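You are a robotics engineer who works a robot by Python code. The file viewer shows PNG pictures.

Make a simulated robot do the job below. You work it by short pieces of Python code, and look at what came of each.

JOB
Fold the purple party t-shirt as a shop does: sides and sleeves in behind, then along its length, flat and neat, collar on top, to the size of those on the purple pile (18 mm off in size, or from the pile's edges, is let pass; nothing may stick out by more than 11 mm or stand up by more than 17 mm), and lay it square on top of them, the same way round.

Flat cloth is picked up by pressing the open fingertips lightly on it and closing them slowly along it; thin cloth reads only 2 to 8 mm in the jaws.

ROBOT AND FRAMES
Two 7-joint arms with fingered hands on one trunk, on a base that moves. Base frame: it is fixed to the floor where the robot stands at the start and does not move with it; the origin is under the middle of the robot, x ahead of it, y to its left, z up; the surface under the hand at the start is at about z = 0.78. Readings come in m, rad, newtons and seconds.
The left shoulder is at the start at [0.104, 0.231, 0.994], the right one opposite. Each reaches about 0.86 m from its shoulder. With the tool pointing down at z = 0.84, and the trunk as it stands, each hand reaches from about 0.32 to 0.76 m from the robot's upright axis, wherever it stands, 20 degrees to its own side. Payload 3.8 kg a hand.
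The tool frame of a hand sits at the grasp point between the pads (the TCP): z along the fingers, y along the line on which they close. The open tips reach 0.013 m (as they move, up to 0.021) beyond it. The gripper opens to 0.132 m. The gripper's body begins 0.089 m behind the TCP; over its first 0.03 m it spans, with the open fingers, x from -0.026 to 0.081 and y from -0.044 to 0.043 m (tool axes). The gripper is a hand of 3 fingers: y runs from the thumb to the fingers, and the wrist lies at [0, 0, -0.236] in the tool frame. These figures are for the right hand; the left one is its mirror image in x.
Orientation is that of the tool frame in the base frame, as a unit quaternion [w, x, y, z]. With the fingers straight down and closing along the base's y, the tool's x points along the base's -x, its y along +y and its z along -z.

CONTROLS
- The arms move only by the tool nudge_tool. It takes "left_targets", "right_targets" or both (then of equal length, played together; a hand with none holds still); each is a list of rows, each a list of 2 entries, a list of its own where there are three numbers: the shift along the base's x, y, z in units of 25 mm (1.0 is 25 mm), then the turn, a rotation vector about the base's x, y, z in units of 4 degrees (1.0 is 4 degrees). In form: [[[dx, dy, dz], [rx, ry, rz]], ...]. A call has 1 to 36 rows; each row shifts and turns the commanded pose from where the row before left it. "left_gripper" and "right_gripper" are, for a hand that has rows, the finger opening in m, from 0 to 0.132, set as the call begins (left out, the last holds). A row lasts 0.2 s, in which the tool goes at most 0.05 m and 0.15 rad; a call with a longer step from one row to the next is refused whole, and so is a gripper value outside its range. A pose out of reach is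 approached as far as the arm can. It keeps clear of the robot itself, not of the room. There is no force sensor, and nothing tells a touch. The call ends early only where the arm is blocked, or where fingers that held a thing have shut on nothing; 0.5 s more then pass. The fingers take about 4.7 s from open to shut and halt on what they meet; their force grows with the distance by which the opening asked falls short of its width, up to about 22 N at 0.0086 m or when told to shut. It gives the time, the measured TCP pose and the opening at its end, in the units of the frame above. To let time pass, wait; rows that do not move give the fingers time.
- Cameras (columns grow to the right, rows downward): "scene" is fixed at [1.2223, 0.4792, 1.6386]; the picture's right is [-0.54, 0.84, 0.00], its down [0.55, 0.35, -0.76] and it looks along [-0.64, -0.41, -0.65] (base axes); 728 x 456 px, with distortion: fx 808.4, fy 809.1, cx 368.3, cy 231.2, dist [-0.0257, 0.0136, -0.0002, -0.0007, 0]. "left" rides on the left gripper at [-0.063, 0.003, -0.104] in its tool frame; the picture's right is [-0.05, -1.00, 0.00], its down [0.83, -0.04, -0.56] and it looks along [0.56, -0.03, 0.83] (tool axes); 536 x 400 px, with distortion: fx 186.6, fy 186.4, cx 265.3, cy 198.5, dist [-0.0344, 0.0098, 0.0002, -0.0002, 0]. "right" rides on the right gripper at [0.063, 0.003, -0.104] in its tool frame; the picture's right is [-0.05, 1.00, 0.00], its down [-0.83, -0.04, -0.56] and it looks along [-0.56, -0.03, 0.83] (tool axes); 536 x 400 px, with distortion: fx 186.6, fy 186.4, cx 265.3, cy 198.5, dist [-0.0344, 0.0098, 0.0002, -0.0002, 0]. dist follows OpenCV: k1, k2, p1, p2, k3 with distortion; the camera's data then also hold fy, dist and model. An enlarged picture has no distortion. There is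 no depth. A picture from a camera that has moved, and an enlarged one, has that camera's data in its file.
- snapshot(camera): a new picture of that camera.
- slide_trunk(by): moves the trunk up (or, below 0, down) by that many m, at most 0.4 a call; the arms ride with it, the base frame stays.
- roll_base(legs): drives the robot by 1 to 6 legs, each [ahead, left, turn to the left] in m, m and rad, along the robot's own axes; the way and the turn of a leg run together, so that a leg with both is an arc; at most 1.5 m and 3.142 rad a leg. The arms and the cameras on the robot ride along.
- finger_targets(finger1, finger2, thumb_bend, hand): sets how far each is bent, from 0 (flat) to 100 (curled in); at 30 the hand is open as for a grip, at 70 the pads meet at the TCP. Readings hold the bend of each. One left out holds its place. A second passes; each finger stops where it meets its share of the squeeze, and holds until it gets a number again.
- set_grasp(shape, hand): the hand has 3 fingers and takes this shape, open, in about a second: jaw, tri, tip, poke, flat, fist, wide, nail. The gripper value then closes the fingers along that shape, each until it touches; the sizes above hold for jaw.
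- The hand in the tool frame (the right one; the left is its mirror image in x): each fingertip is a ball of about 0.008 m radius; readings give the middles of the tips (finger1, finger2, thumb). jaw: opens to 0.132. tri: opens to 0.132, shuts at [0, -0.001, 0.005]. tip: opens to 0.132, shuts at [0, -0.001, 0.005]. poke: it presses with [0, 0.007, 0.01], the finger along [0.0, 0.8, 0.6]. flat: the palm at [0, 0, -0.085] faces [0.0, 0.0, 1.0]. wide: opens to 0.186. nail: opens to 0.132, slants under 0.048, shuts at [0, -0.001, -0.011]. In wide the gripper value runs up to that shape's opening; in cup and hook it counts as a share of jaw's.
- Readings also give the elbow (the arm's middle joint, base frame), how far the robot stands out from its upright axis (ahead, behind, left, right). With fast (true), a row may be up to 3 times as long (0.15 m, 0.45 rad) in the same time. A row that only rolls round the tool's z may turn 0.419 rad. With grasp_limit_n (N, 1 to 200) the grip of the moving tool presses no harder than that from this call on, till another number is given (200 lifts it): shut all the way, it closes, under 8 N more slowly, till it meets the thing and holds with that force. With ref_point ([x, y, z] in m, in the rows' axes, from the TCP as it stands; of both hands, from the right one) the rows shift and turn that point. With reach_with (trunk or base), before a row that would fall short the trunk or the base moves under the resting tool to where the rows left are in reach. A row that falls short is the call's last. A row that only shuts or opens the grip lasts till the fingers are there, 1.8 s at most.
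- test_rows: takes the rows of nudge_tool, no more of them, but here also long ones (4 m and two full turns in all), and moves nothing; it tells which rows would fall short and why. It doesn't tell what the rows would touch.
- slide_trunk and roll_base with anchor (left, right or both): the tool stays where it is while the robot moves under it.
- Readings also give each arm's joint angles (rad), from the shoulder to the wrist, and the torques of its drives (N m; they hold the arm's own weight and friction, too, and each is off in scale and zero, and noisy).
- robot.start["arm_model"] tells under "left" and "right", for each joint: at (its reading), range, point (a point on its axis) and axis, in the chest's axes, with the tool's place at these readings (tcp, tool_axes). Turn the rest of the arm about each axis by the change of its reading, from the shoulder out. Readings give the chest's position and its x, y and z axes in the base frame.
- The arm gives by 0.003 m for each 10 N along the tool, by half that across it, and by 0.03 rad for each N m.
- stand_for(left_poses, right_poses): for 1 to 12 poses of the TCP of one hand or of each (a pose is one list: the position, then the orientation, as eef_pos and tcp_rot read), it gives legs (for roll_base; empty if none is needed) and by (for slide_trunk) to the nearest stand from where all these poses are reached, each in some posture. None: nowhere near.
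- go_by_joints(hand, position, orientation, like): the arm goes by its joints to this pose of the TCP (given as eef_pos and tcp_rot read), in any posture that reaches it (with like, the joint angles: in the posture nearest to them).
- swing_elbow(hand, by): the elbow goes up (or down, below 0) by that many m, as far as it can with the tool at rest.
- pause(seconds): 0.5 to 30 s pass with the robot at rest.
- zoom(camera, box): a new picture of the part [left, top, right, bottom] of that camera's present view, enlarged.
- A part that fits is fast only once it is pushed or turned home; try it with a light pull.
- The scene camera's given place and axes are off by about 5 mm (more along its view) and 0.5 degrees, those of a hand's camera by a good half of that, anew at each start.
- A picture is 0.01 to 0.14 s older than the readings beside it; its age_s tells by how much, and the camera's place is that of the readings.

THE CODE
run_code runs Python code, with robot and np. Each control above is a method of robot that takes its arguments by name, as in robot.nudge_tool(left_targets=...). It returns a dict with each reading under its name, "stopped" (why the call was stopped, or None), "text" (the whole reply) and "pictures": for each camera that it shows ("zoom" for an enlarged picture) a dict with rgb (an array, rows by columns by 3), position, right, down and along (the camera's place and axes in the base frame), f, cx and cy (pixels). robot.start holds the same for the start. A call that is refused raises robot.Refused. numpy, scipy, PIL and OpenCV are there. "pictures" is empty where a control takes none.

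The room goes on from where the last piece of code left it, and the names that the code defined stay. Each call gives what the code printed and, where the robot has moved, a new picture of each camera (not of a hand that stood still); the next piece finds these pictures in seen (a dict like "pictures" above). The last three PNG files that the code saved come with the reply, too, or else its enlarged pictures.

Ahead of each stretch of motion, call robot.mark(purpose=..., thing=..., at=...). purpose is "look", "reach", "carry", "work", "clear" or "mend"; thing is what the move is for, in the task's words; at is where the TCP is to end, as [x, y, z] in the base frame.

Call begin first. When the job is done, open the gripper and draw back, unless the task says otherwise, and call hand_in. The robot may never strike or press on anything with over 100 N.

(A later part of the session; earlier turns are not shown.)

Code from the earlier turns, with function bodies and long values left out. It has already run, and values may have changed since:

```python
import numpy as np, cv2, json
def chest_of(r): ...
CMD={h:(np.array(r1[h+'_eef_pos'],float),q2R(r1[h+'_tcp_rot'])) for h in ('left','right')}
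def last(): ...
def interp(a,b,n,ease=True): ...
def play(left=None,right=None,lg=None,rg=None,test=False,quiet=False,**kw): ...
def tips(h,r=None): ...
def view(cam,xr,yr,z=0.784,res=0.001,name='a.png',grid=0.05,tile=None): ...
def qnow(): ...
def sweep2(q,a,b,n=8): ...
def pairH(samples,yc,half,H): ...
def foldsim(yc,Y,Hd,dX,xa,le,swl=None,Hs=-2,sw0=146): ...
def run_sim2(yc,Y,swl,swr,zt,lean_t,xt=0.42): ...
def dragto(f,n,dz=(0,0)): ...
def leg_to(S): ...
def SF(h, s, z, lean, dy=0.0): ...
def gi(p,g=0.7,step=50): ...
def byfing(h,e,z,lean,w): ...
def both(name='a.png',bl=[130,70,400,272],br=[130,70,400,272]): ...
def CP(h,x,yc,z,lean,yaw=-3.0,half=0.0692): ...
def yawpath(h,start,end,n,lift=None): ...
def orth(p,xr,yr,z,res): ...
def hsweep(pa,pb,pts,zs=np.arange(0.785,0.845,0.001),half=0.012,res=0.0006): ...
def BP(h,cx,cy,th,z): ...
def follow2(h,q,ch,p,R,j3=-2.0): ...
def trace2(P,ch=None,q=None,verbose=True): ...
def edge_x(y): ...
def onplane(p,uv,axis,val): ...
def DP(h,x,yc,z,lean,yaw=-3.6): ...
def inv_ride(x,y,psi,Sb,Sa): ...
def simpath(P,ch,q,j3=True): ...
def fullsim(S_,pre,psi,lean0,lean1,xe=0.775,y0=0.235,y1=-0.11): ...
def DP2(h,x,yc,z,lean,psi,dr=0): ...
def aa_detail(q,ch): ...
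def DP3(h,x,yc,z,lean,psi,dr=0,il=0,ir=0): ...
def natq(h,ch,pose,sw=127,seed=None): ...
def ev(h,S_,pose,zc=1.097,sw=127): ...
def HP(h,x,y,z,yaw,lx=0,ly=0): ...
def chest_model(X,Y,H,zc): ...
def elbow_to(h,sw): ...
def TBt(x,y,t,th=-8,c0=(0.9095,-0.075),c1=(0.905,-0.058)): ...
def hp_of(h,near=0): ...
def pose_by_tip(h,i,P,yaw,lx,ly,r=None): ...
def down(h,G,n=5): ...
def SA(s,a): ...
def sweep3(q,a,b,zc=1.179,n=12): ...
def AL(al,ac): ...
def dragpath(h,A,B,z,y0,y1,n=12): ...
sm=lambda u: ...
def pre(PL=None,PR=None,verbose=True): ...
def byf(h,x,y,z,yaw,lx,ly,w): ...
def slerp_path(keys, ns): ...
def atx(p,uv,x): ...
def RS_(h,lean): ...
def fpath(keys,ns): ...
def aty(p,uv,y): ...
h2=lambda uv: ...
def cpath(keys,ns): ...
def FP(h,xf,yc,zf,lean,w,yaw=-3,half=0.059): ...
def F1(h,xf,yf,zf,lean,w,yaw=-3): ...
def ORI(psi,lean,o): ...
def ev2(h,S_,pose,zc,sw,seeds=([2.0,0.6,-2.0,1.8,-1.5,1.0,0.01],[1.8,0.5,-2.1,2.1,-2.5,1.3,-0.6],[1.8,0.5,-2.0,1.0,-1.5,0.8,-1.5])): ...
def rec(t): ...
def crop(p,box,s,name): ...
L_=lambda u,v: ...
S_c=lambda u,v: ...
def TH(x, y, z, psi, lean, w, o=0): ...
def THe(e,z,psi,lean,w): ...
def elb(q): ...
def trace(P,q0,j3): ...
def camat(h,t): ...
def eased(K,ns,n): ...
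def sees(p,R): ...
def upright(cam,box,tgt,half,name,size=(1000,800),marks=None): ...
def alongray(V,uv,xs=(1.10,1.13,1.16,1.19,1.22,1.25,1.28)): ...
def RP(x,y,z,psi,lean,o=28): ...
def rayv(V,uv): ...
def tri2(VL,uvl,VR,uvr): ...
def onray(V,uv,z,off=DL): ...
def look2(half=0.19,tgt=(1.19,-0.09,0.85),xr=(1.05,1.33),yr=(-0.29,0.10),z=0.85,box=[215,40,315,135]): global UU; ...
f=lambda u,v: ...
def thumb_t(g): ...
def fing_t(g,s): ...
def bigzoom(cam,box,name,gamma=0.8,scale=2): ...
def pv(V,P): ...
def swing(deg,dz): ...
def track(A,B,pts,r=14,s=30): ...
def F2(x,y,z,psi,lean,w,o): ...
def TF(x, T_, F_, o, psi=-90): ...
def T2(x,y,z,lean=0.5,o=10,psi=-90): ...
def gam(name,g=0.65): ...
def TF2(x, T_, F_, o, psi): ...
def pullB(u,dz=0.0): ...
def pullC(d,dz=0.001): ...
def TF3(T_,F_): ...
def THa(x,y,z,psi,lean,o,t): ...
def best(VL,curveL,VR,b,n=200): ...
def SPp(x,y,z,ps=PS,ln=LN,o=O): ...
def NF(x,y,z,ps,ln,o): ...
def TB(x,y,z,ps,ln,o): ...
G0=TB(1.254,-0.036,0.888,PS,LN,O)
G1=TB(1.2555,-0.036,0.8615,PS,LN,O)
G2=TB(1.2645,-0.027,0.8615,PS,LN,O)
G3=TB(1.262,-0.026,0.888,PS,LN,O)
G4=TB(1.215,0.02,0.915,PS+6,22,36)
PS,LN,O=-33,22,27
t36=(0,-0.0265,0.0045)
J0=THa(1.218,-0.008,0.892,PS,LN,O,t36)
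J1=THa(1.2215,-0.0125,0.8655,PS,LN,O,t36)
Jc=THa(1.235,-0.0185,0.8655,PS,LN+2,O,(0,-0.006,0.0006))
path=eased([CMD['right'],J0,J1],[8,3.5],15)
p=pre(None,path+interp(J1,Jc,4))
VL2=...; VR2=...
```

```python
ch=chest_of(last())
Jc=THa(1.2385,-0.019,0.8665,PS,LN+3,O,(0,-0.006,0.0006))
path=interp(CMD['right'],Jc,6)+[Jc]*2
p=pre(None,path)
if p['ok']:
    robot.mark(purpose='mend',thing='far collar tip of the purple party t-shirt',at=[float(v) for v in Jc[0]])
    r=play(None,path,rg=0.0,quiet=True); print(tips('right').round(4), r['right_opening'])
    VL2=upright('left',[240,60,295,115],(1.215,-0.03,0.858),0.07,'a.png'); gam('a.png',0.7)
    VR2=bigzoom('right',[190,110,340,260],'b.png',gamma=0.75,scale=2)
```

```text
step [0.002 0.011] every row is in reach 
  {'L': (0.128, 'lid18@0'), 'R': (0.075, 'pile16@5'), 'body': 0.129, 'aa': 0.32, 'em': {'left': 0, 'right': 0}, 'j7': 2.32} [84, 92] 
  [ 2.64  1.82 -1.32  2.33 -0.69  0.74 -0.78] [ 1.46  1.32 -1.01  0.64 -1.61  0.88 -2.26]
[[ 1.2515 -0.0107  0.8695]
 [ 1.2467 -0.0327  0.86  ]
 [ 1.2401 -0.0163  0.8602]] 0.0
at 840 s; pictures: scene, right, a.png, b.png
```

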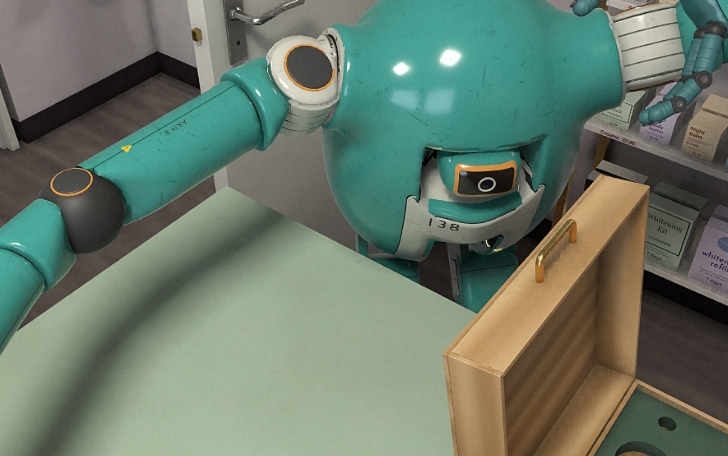

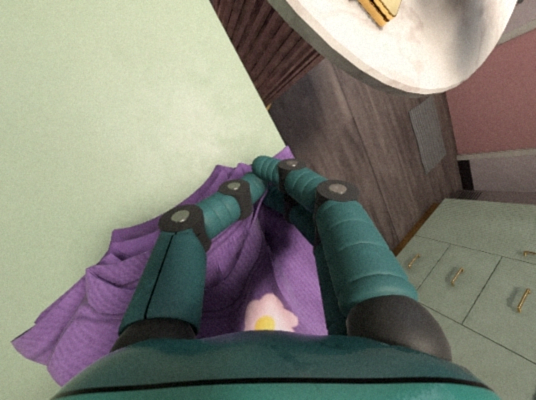

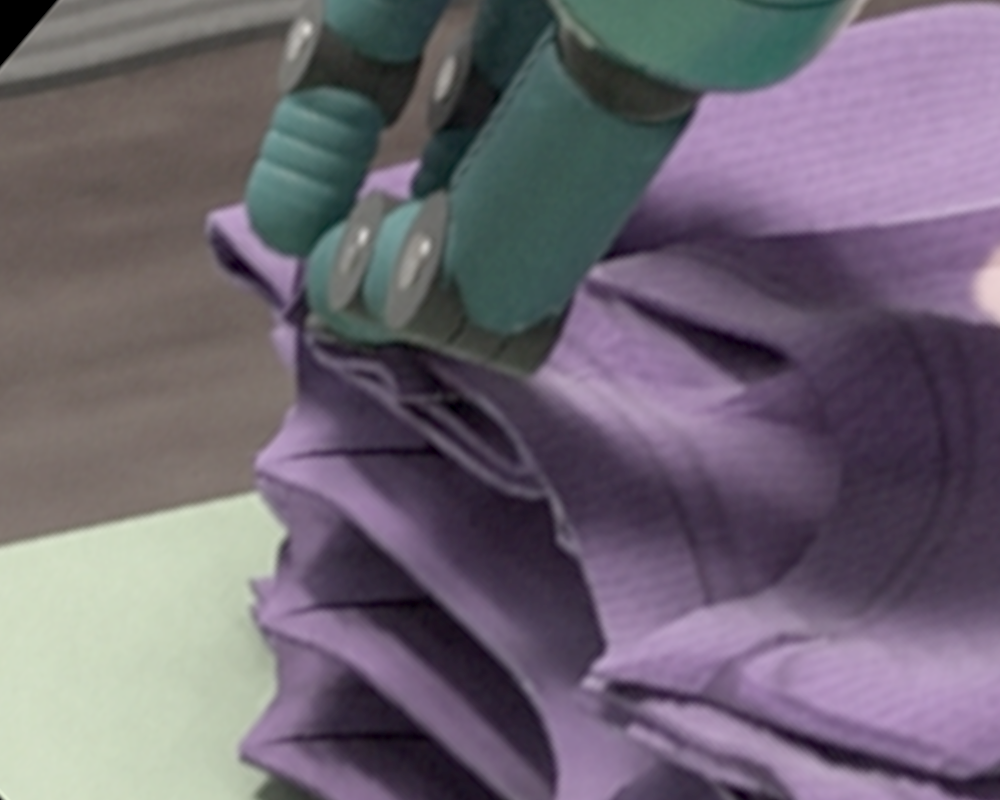

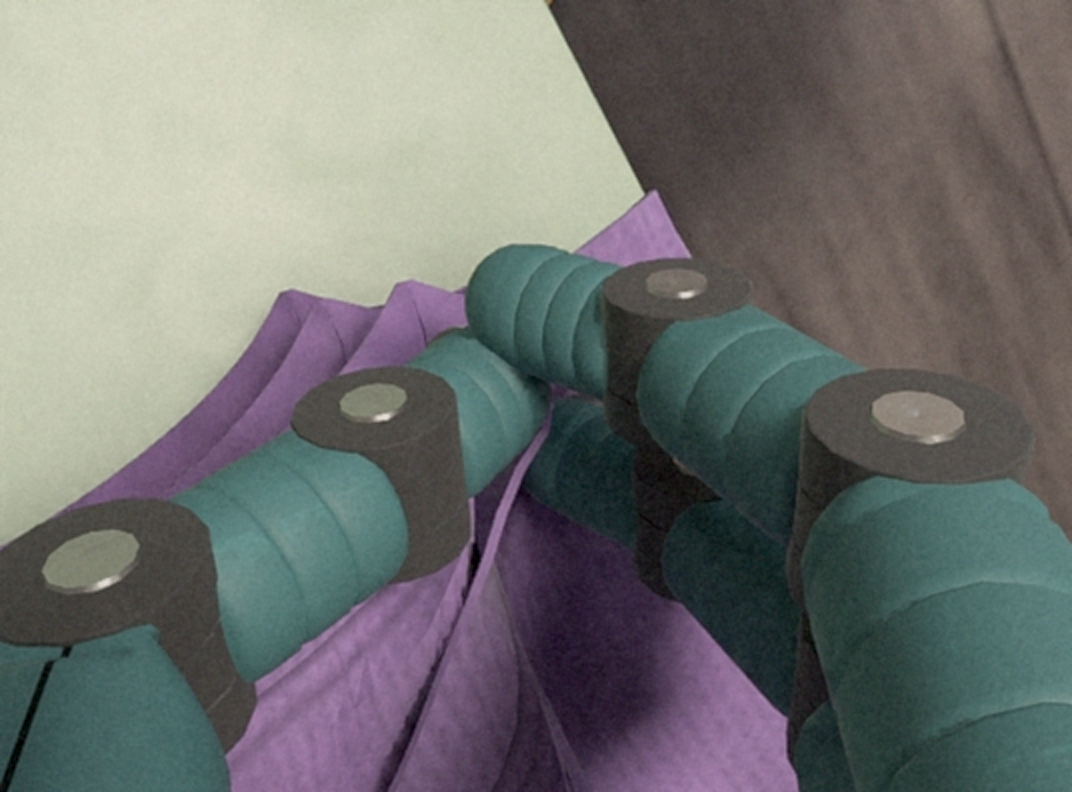

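```python
ch=chest_of(last())
P0=CMD['right']
R1=ORI(PS,LN+6,O)
P1=(P0[0]+[0.004,0.015,0.010],R1)
path=eased([P0,(P0[0]+[0.001,0.003,0.007],ORI(PS,LN+4,O)),P1],[1,1.5],7)
p=pre(None,path)
if p['ok']:
    robot.mark(purpose='work',thing='far collar tip of the purple party t-shirt',at=[float(v) for v in P1[0]])
    r=play(None,path,quiet=True); print(tips('right').round(4), r['right_opening'],r['stopped'])
    VL2=upright('left',[240,60,295,115],(1.215,-0.03,0.858),0.07,'a.png'); gam('a.png',0.7)
    VR2=bigzoom('right',[190,110,340,260],'b.png',gamma=0.75,scale=2)
```

```text
step [0.004 0.013] every row is in reach 
  {'L': (0.128, 'lid18@0'), 'R': (0.076, 'pile16@0'), 'body': 0.13, 'aa': 0.319, 'em': {'left': 0, 'right': 0}, 'j7': 2.26} [84, 93] 
  [ 2.64  1.82 -1.32  2.33 -0.69  0.74 -0.78] [ 1.49  1.31 -1.05  0.68 -1.69  0.86 -2.18]
[[ 1.2544  0.0053  0.8791]
 [ 1.2505 -0.0163  0.8698]
 [ 1.245  -0.0017  0.8706]] 0.0 None
at 842 s; pictures: scene, right, a.png, b.png
```

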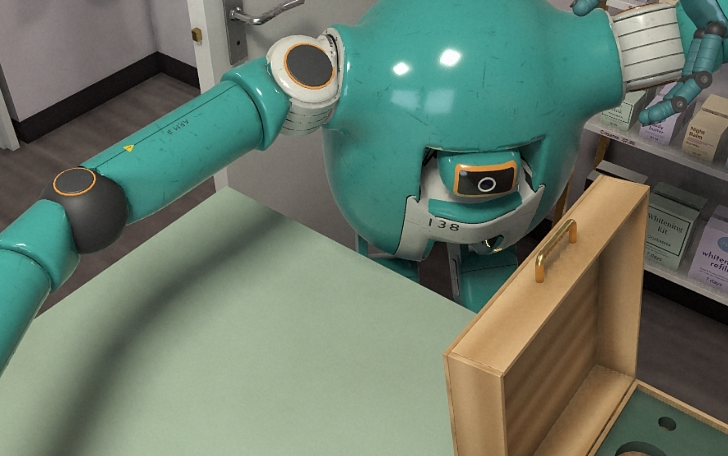

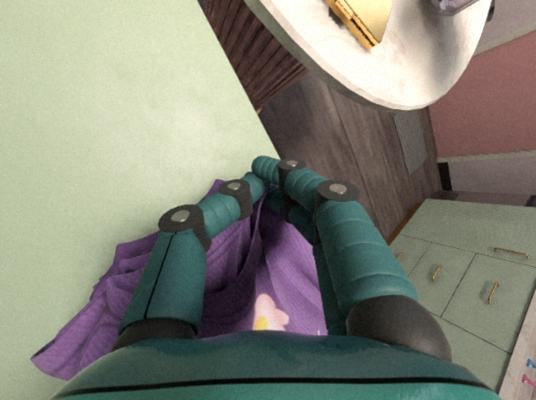

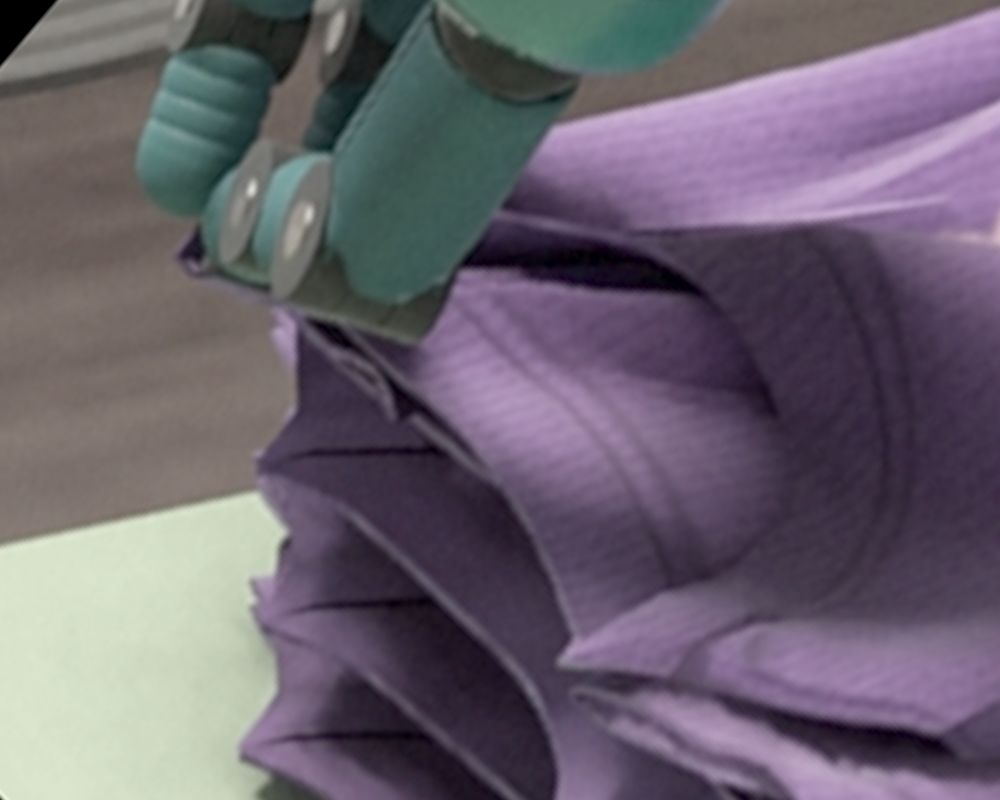

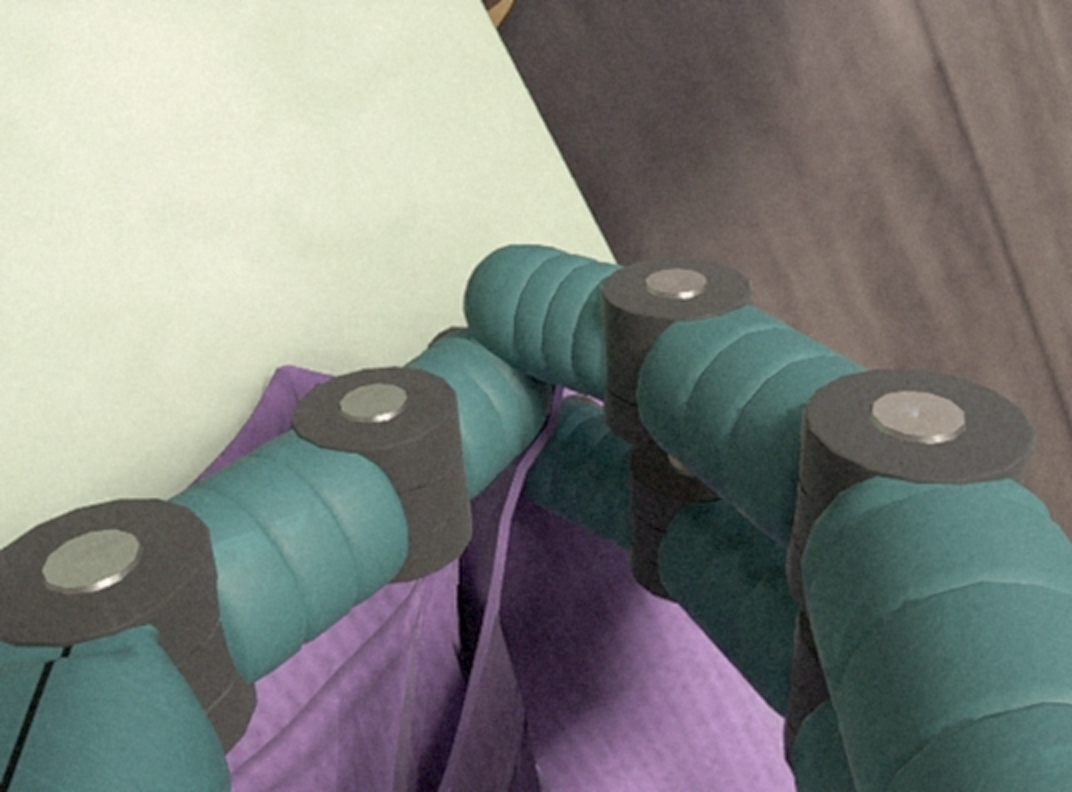

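```python
ch=chest_of(last())
P0=CMD['right']
Sf=(P0[0]+[0.001,-0.001,-0.003],P0[1])
r=play(None,interp(P0,Sf,2),quiet=True)
Sg=(Sf[0]+[-0.001,0.002,0.008],Sf[1])
OV=RP(1.125,-0.11,0.97,-90,2,28)
path=interp(Sf,Sg,3)+eased([Sg,(Sg[0]+[-0.004,0.001,0.028],Sg[1]),OV],[2.2,7],16)
p=pre(None,path)
if p['ok']:
    robot.mark(purpose='clear',thing='far collar tip of the purple party t-shirt',at=[float(v) for v in OV[0]])
    r=play(None,path,rg=0.11,quiet=True); print(tips('right').round(4), r['right_opening'],r['stopped'])
    VL=upright('left',[215,40,315,135],(1.19,-0.11,0.85),0.17,'a.png'); gam('a.png',0.75)
    VR=bigzoom('right',[150,30,400,230],'b.png',gamma=0.8,scale=2)
    view('right',(1.05,1.33),(-0.29,0.10),z=0.858,res=0.0004,name='c.png')
```

```text
step [0.024 0.139] every row is in reach 
  {'L': (0.128, 'lid18@0'), 'R': (0.082, 'pile16@0'), 'body': 0.129, 'aa': 0.319, 'em': {'left': 0, 'right': 0}, 'j7': 2.19} [84, 101] 
  [ 2.64  1.82 -1.32  2.33 -0.69  0.74 -0.78] [ 1.47  1.83 -1.07  1.37 -1.66  1.22 -0.83]
[[ 1.1381 -0.1727  0.9721]
 [ 1.1175 -0.1732  0.9599]
 [ 1.1278 -0.0446  0.9629]] 0.11 None
at 847 s; pictures: scene, right, a.png, b.png, c.png
```

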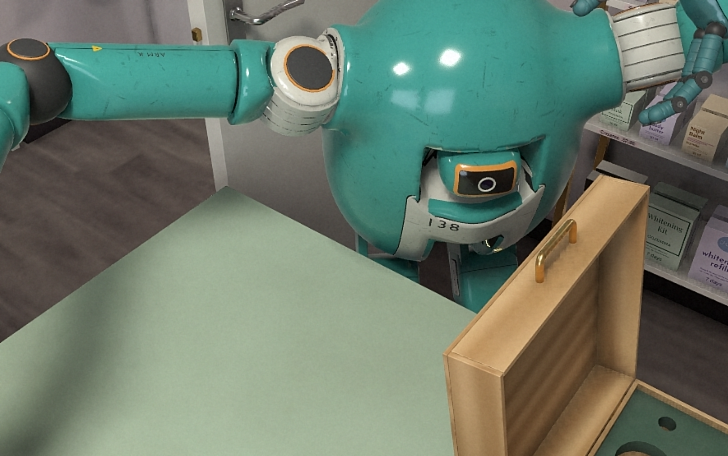

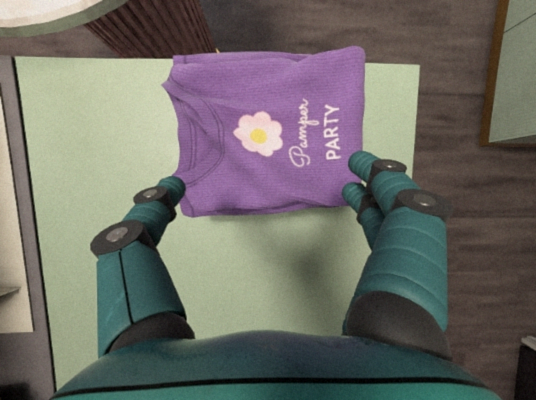

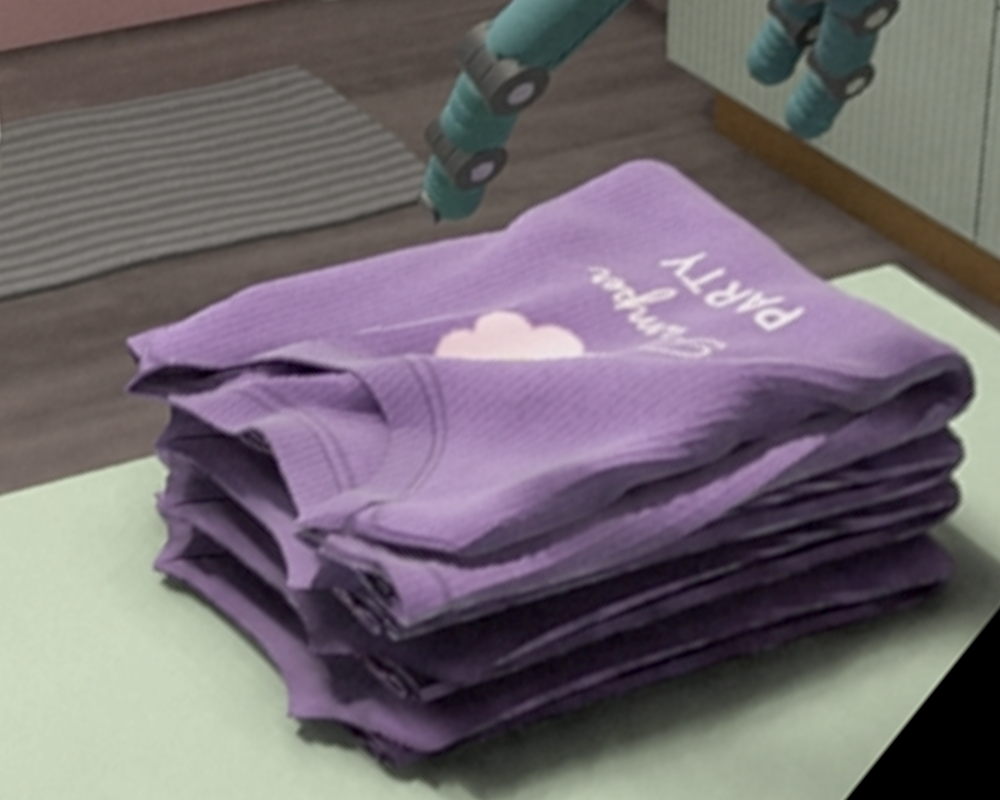

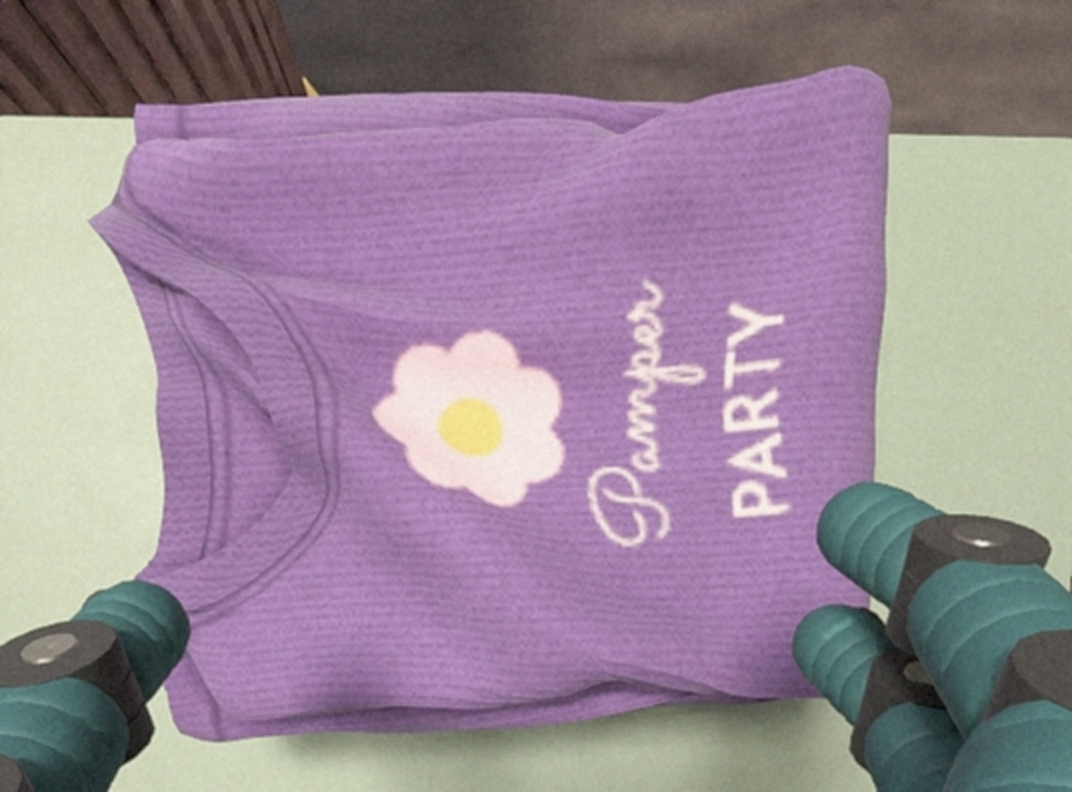

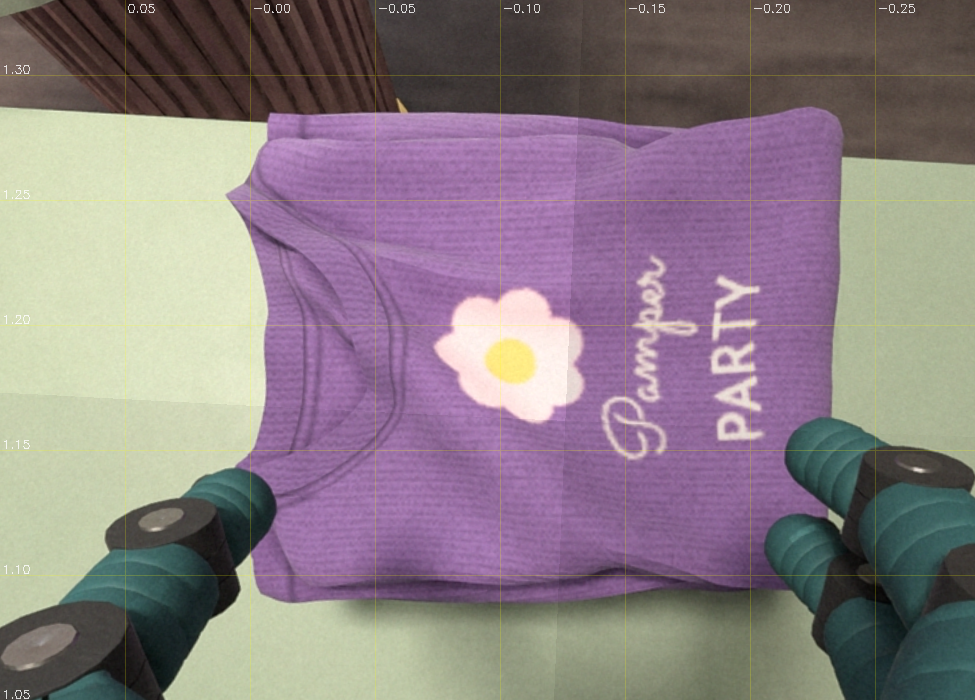

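```python
ch=chest_of(last())
FT=np.array(last()['right_fingertips']); print(FT.round(4))
PS,LN,O=-88,22,16
A0=TB(1.117,-0.041,0.888,PS,LN,O); A1=TB(1.116,-0.039,0.8603,PS,LN,O); A2=TB(1.1065,-0.027,0.8603,PS,LN,O)
print((A1[0]+A1[1].apply(FT)).round(3))
path=eased([CMD['right'],A0,A1],[7,3.5],11)
p=pre(None,path+interp(A1,A2,5))
if p['ok']:
    robot.mark(purpose='reach',thing='near shoulder of the purple party t-shirt',at=[float(v) for v in A1[0]])
    r=play(None,path,quiet=True); print(tips('right').round(4))
    robot.mark(purpose='work',thing='near shoulder of the purple party t-shirt',at=[float(v) for v in A2[0]])
    r=play(None,interp(A1,A2,5),quiet=True); print(tips('right').round(4))
    U1=upright('left',[225,70,300,140],(1.13,-0.06,0.858),0.095,'b.png'); gam('b.png',0.7)
    look2(tgt=(1.19,-0.11,0.85),z=0.858)
```

```text
[[ 0.0118  0.0637  0.0051]
 [-0.0121  0.0638  0.0062]
 [ 0.0004 -0.0647  0.0044]]
[[ 1.131 -0.157  0.911]
 [ 1.109 -0.16   0.904]
 [ 1.116 -0.039  0.86 ]]
step [0.012 0.086] every row is in reach 
  {'L': (0.128, 'lid18@0'), 'R': (0.103, 'pile16@10'), 'body': 0.129, 'aa': 0.319, 'em': {'left': 0, 'right': 0}, 'j7': 0.91} [84, 98] 
  [ 2.64  1.82 -1.32  2.33 -0.69  0.74 -0.78] [ 1.51  1.52 -1.12  1.22 -1.91  1.55 -0.84]
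[[ 1.1311 -0.1555  0.91  ]
 [ 1.1085 -0.1591  0.9029]
 [ 1.1161 -0.0375  0.8603]]
[[ 1.1219 -0.1435  0.9096]
 [ 1.0994 -0.1472  0.9025]
 [ 1.1073 -0.0256  0.8597]]
at 851 s; pictures: scene, right, b.png, a.png, c.png
```

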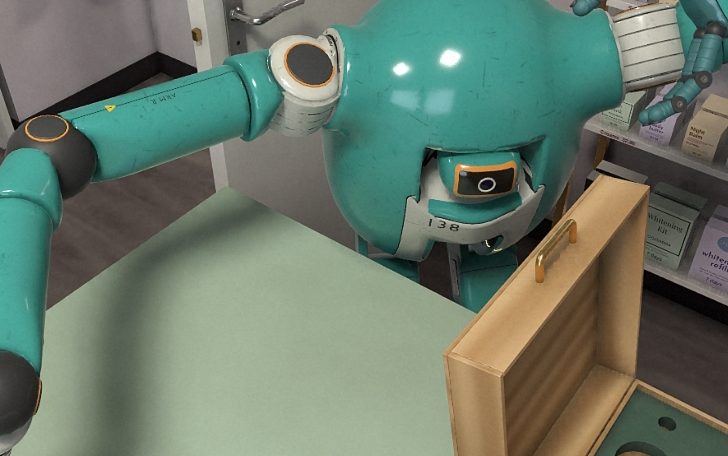

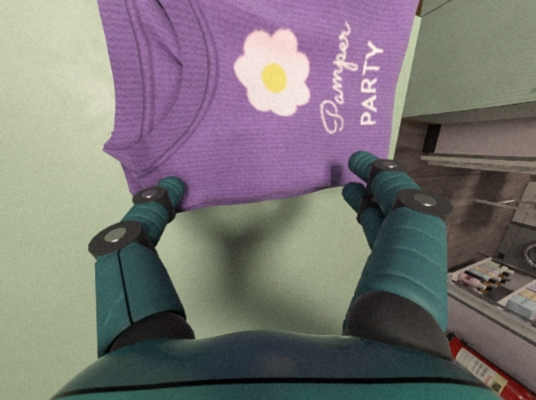

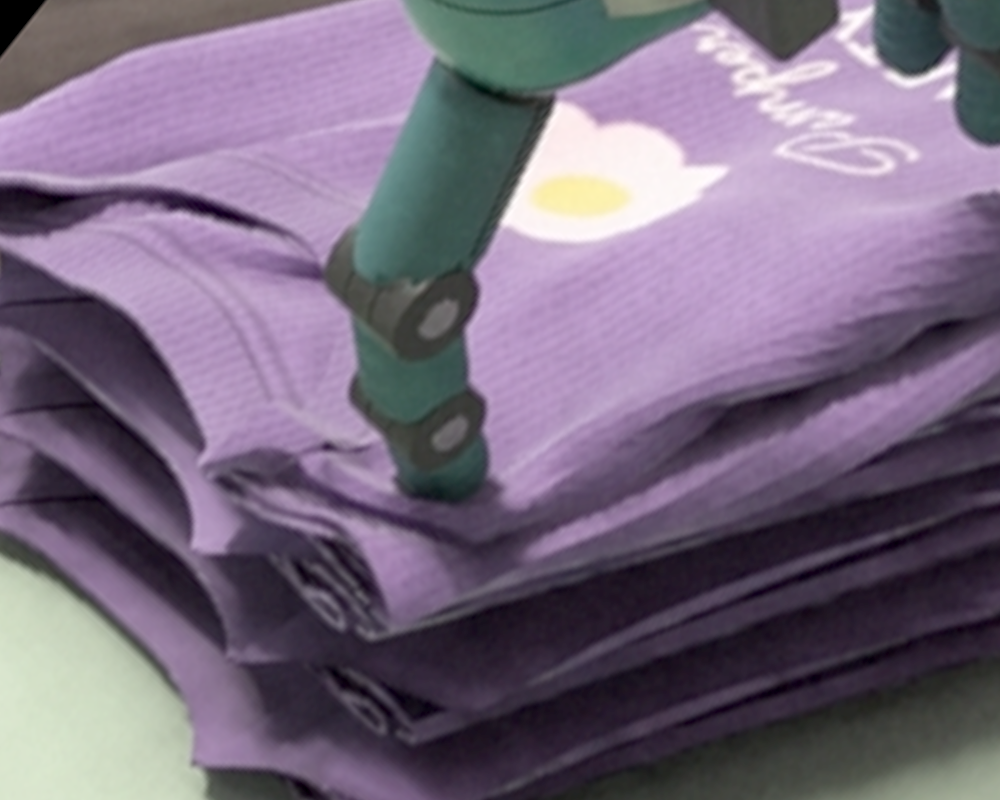

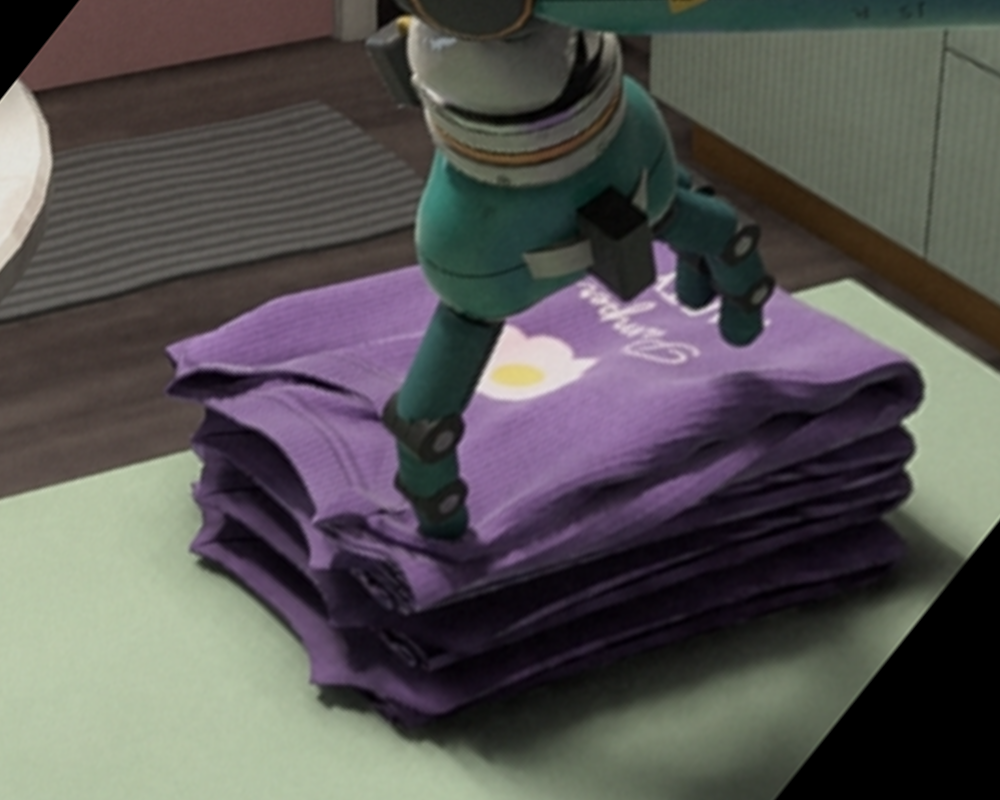

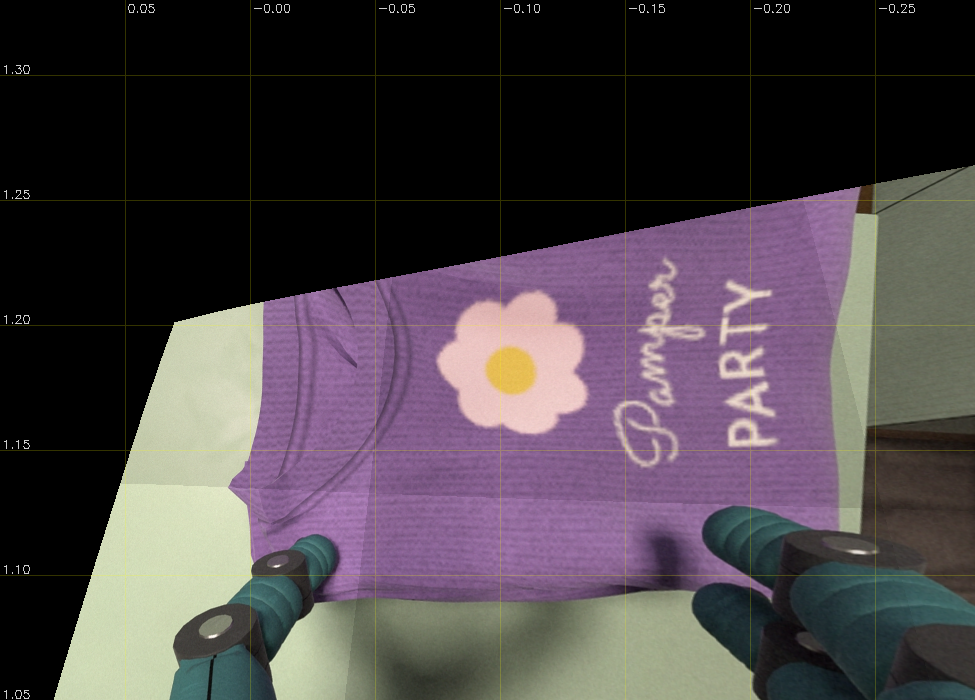

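```python
ch=chest_of(last())
P0=CMD['right']
OV=RP(1.125,-0.115,0.97,-90,0,28)
path=eased([P0,(P0[0]+[0,0,0.022],P0[1]),OV],[3,7],11)
p=pre(None,path)
if p['ok']:
    robot.mark(purpose='clear',thing='near shoulder of the purple party t-shirt',at=[float(v) for v in OV[0]])
    r=play(None,path,quiet=True); print(tips('right').round(4), r['right_opening'],r['stopped'])
    VL=upright('left',[215,40,315,135],(1.19,-0.11,0.85),0.17,'a.png'); gam('a.png',0.75)
    VR=bigzoom('right',[150,30,400,230],'b.png',gamma=0.8,scale=2)
    view('right',(1.05,1.33),(-0.29,0.10),z=0.858,res=0.0004,name='c.png')
```

```text
step [0.014 0.088] every row is in reach 
  {'L': (0.128, 'lid18@0'), 'R': (0.105, 'pile16@0'), 'body': 0.129, 'aa': 0.319, 'em': {'left': 0, 'right': 0}, 'j7': 0.86} [84, 102] 
  [ 2.64  1.81 -1.32  2.33 -0.69  0.75 -0.78] [ 1.45  1.86 -1.07  1.37 -1.61  1.18 -0.85]
[[ 1.1384 -0.178   0.9701]
 [ 1.1179 -0.1781  0.9579]
 [ 1.1282 -0.0496  0.9657]] 0.11 None
at 854 s; pictures: scene, right, a.png, b.png, c.png
```

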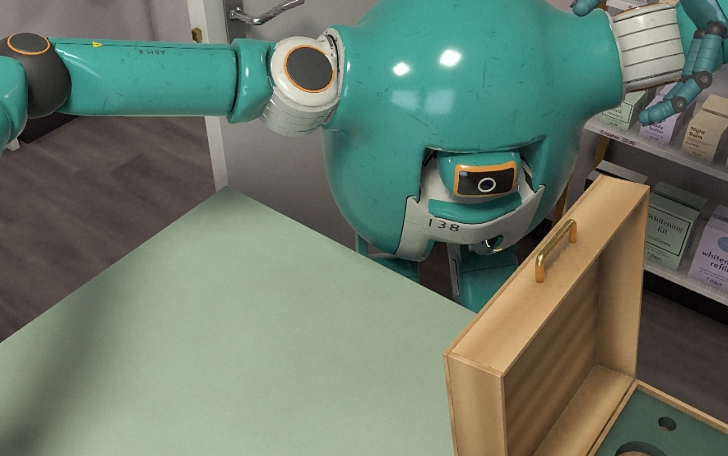

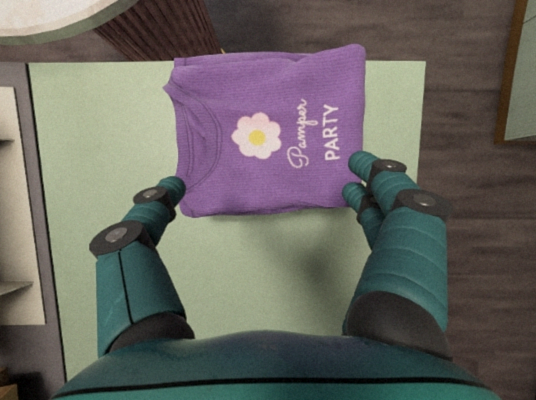

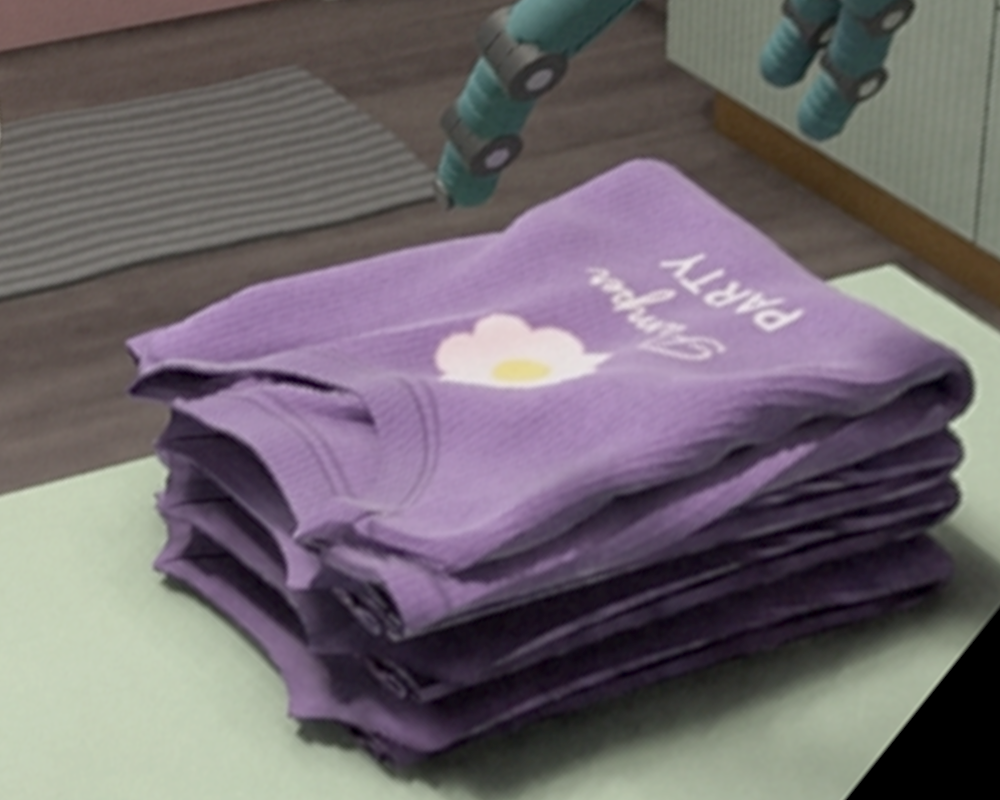

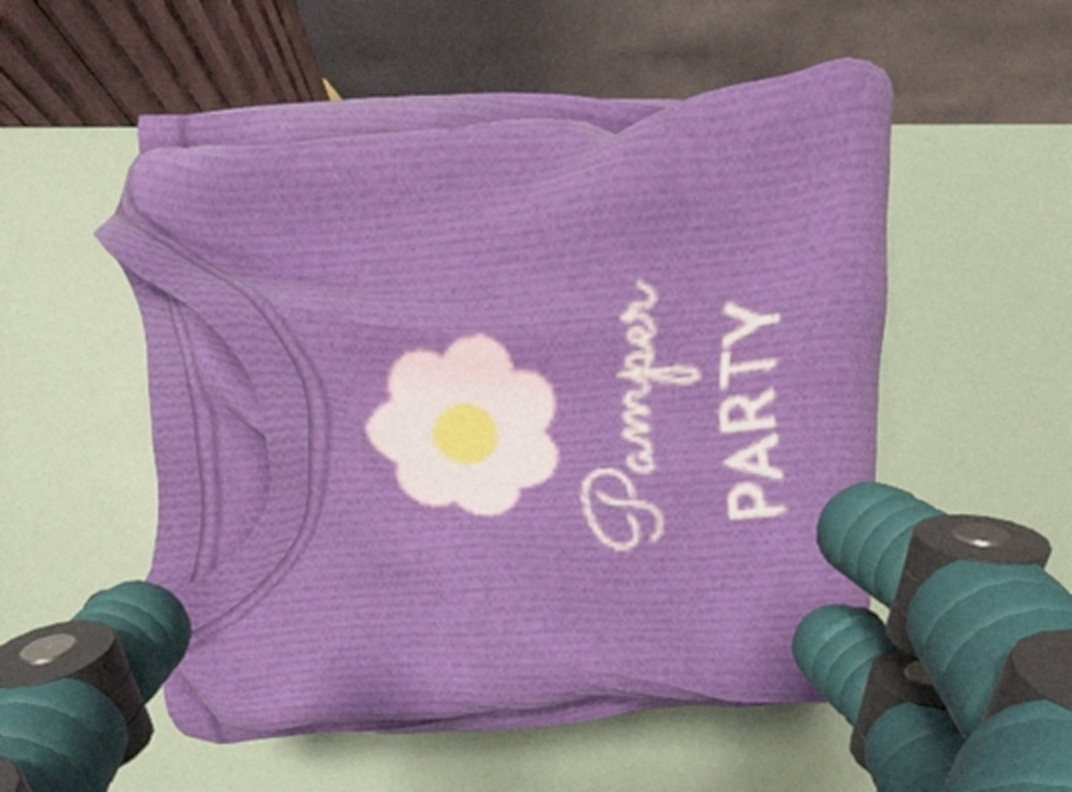

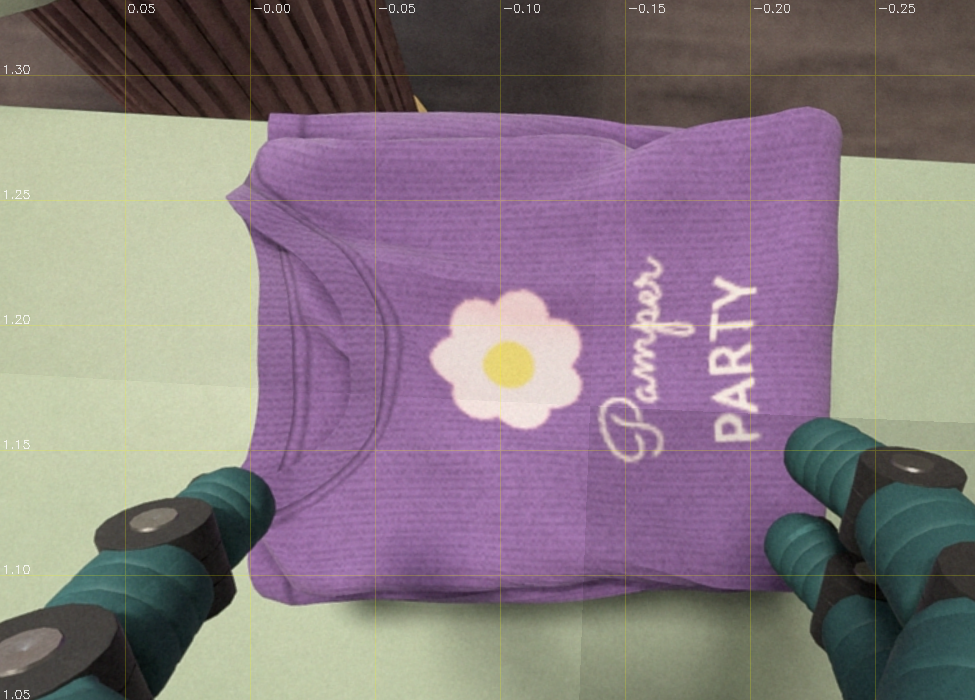

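```python
for n,a,b in [('far tip',(128,389),(95,236)),('far hem corner',(127,342),(140,116)),('far fold top',(643,159),(850,75)),('Y top',(663,262),(727,302)),('Y foot',(703,255),(779,317)),('r',(590,271),(640,283)),('P of PARTY foot',(800,312),(786,512)),('yellow',(522,371),(465,434)),('P loop',(722,352),(660,530)),('near shoulder',(452,571),(222,731)),('near hem',(412,627),(185,735)),('petal left',(435,357),(367,428))]:
    print(n,tri2(VL,a,VR,b))
ridge=[(440,381),(500,388),(560,388),(600,380),(650,372),(700,372),(760,375),(830,372),(880,355),(920,340)]
for b in [(380,560),(450,610),(520,650),(600,660),(680,670),(760,680)]: print('ridge',b,best(VL,ridge,VR,b))
far=[(160,330),(230,296),(300,273),(400,248),(505,230),(520,214),(570,192),(620,165),(645,158),(665,166)]
for b in [(200,160),(300,155),(450,140),(560,135),(660,135),(750,110),(820,85)]: print('far',b,best(VL,far,VR,b))
fold=[(665,166),(720,205),(770,245),(820,280),(870,308),(920,335),(955,355)]
for b in [(868,110),(866,200),(862,300),(858,400),(852,480)]: print('fold',b,best(VL,fold,VR,b))
```

```text
far tip (array([1.253, 0.012, 0.854]), 0.0011)
far hem corner (array([ 1.289, -0.005,  0.852]), 0.0007)
far fold top (array([ 1.269, -0.213,  0.88 ]), 0.001)
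Y top (array([ 1.217, -0.184,  0.866]), 0.0003)
Y foot (array([ 1.212, -0.198,  0.867]), 0.0007)
r (array([ 1.224, -0.158,  0.866]), 0.0009)
P of PARTY foot (array([ 1.155, -0.199,  0.868]), 0.0017)
yellow (array([ 1.185, -0.103,  0.859]), 0.0012)
P loop (array([ 1.151, -0.162,  0.864]), 0.0012)
near shoulder (array([ 1.092, -0.015,  0.856]), 0.0013)
near hem (array([1.089, 0.002, 0.844]), 0.0004)
petal left (array([ 1.187, -0.072,  0.871]), 0.0036)
ridge (380, 560) (array([ 1.145, -0.077,  0.878]), 0.0, array([530., 388.]))
ridge (450, 610) (array([ 1.129, -0.098,  0.882]), 0.0, array([610., 378.]))
ridge (520, 650) (array([ 1.117, -0.118,  0.884]), 0.0, array([683., 372.]))
ridge (600, 660) (array([ 1.112, -0.141,  0.878]), 0.0, array([749., 374.]))
ridge (680, 670) (array([ 1.108, -0.166,  0.874]), 0.0002, array([815., 373.]))
ridge (760, 680) (array([ 1.104, -0.189,  0.875]), 0.0002, array([879., 355.]))
far (200, 160) (array([ 1.26 , -0.033,  0.876]), 0.0001, array([236., 294.]))
far (300, 155) (array([ 1.258, -0.062,  0.878]), 0.0, array([312., 270.]))
far (450, 140) (array([ 1.262, -0.104,  0.875]), 0.0, array([409., 246.]))
far (560, 135) (array([ 1.264, -0.136,  0.871]), 0.0002, array([479., 234.]))
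far (660, 135) (array([ 1.256, -0.162,  0.881]), 0.0, array([553., 199.]))
far (750, 110) (array([ 1.259, -0.186,  0.884]), 0.0001, array([602., 175.]))
far (820, 85) (array([ 1.265, -0.205,  0.883]), 0.0, array([634., 161.]))
fold (868, 110) (array([ 1.262, -0.221,  0.875]), 0.0001, array([674., 172.]))
fold (866, 200) (array([ 1.24 , -0.222,  0.873]), 0.0, array([711., 198.]))
fold (862, 300) (array([ 1.214, -0.223,  0.868]), 0.0, array([754., 233.]))
fold (858, 400) (array([ 1.186, -0.223,  0.865]), 0.0, array([802., 268.]))
fold (852, 480) (array([ 1.162, -0.221,  0.866]), 0.0, array([839., 291.]))
at 854 s; pictures: none, as the robot has not moved
```

```python
ch=chest_of(last())
FT=np.array(last()['right_fingertips'])
PS,LN,O=-90,-8,24
C0=NF(1.180,-0.178,0.892,PS,LN,O); C1=NF(1.182,-0.178,0.8585,PS,LN,O); C2=NF(1.182,-0.192,0.8585,PS,LN,O)
print((C1[0]+C1[1].apply(FT)).round(3))
path=eased([CMD['right'],C0,C1],[6,4],11)
p=pre(None,path+interp(C1,C2,5))
if p['ok']:
    robot.mark(purpose='reach',thing='front of the purple party t-shirt',at=[float(v) for v in C1[0]])
    r=play(None,path,quiet=True); print(tips('right').round(4))
    view('right',(1.05,1.33),(-0.29,0.10),z=0.862,res=0.0004,name='b.png')
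    robot.mark(purpose='work',thing='front of the purple party t-shirt',at=[float(v) for v in C2[0]])
    r=play(None,interp(C1,C2,5),quiet=True); print(tips('right').round(4))
    VL=upright('left',[215,40,315,135],(1.19,-0.11,0.85),0.17,'a.png'); gam('a.png',0.75)
    view('right',(1.05,1.33),(-0.29,0.10),z=0.862,res=0.0004,name='c.png')
```

```text
[[ 1.203 -0.179  0.869]
 [ 1.182 -0.178  0.858]
 [ 1.193 -0.052  0.883]]
step [0.02  0.037] every row is in reach 
  {'L': (0.128, 'lid18@0'), 'R': (0.094, 'pile16@10'), 'body': 0.129, 'aa': 0.32, 'em': {'left': 0, 'right': 0}, 'j7': 1.24} [84, 102] 
  [ 2.64  1.81 -1.32  2.33 -0.69  0.75 -0.78] [ 1.35  1.57 -1.05  0.8  -1.38  1.05 -1.24]
[[ 1.2037 -0.1777  0.8686]
 [ 1.1819 -0.1755  0.8593]
 [ 1.1935 -0.05    0.8831]]
[[ 1.2039 -0.1922  0.8684]
 [ 1.1825 -0.1912  0.8594]
 [ 1.194  -0.0645  0.883 ]]
at 858 s; pictures: scene, right, b.png, a.png, c.png
```

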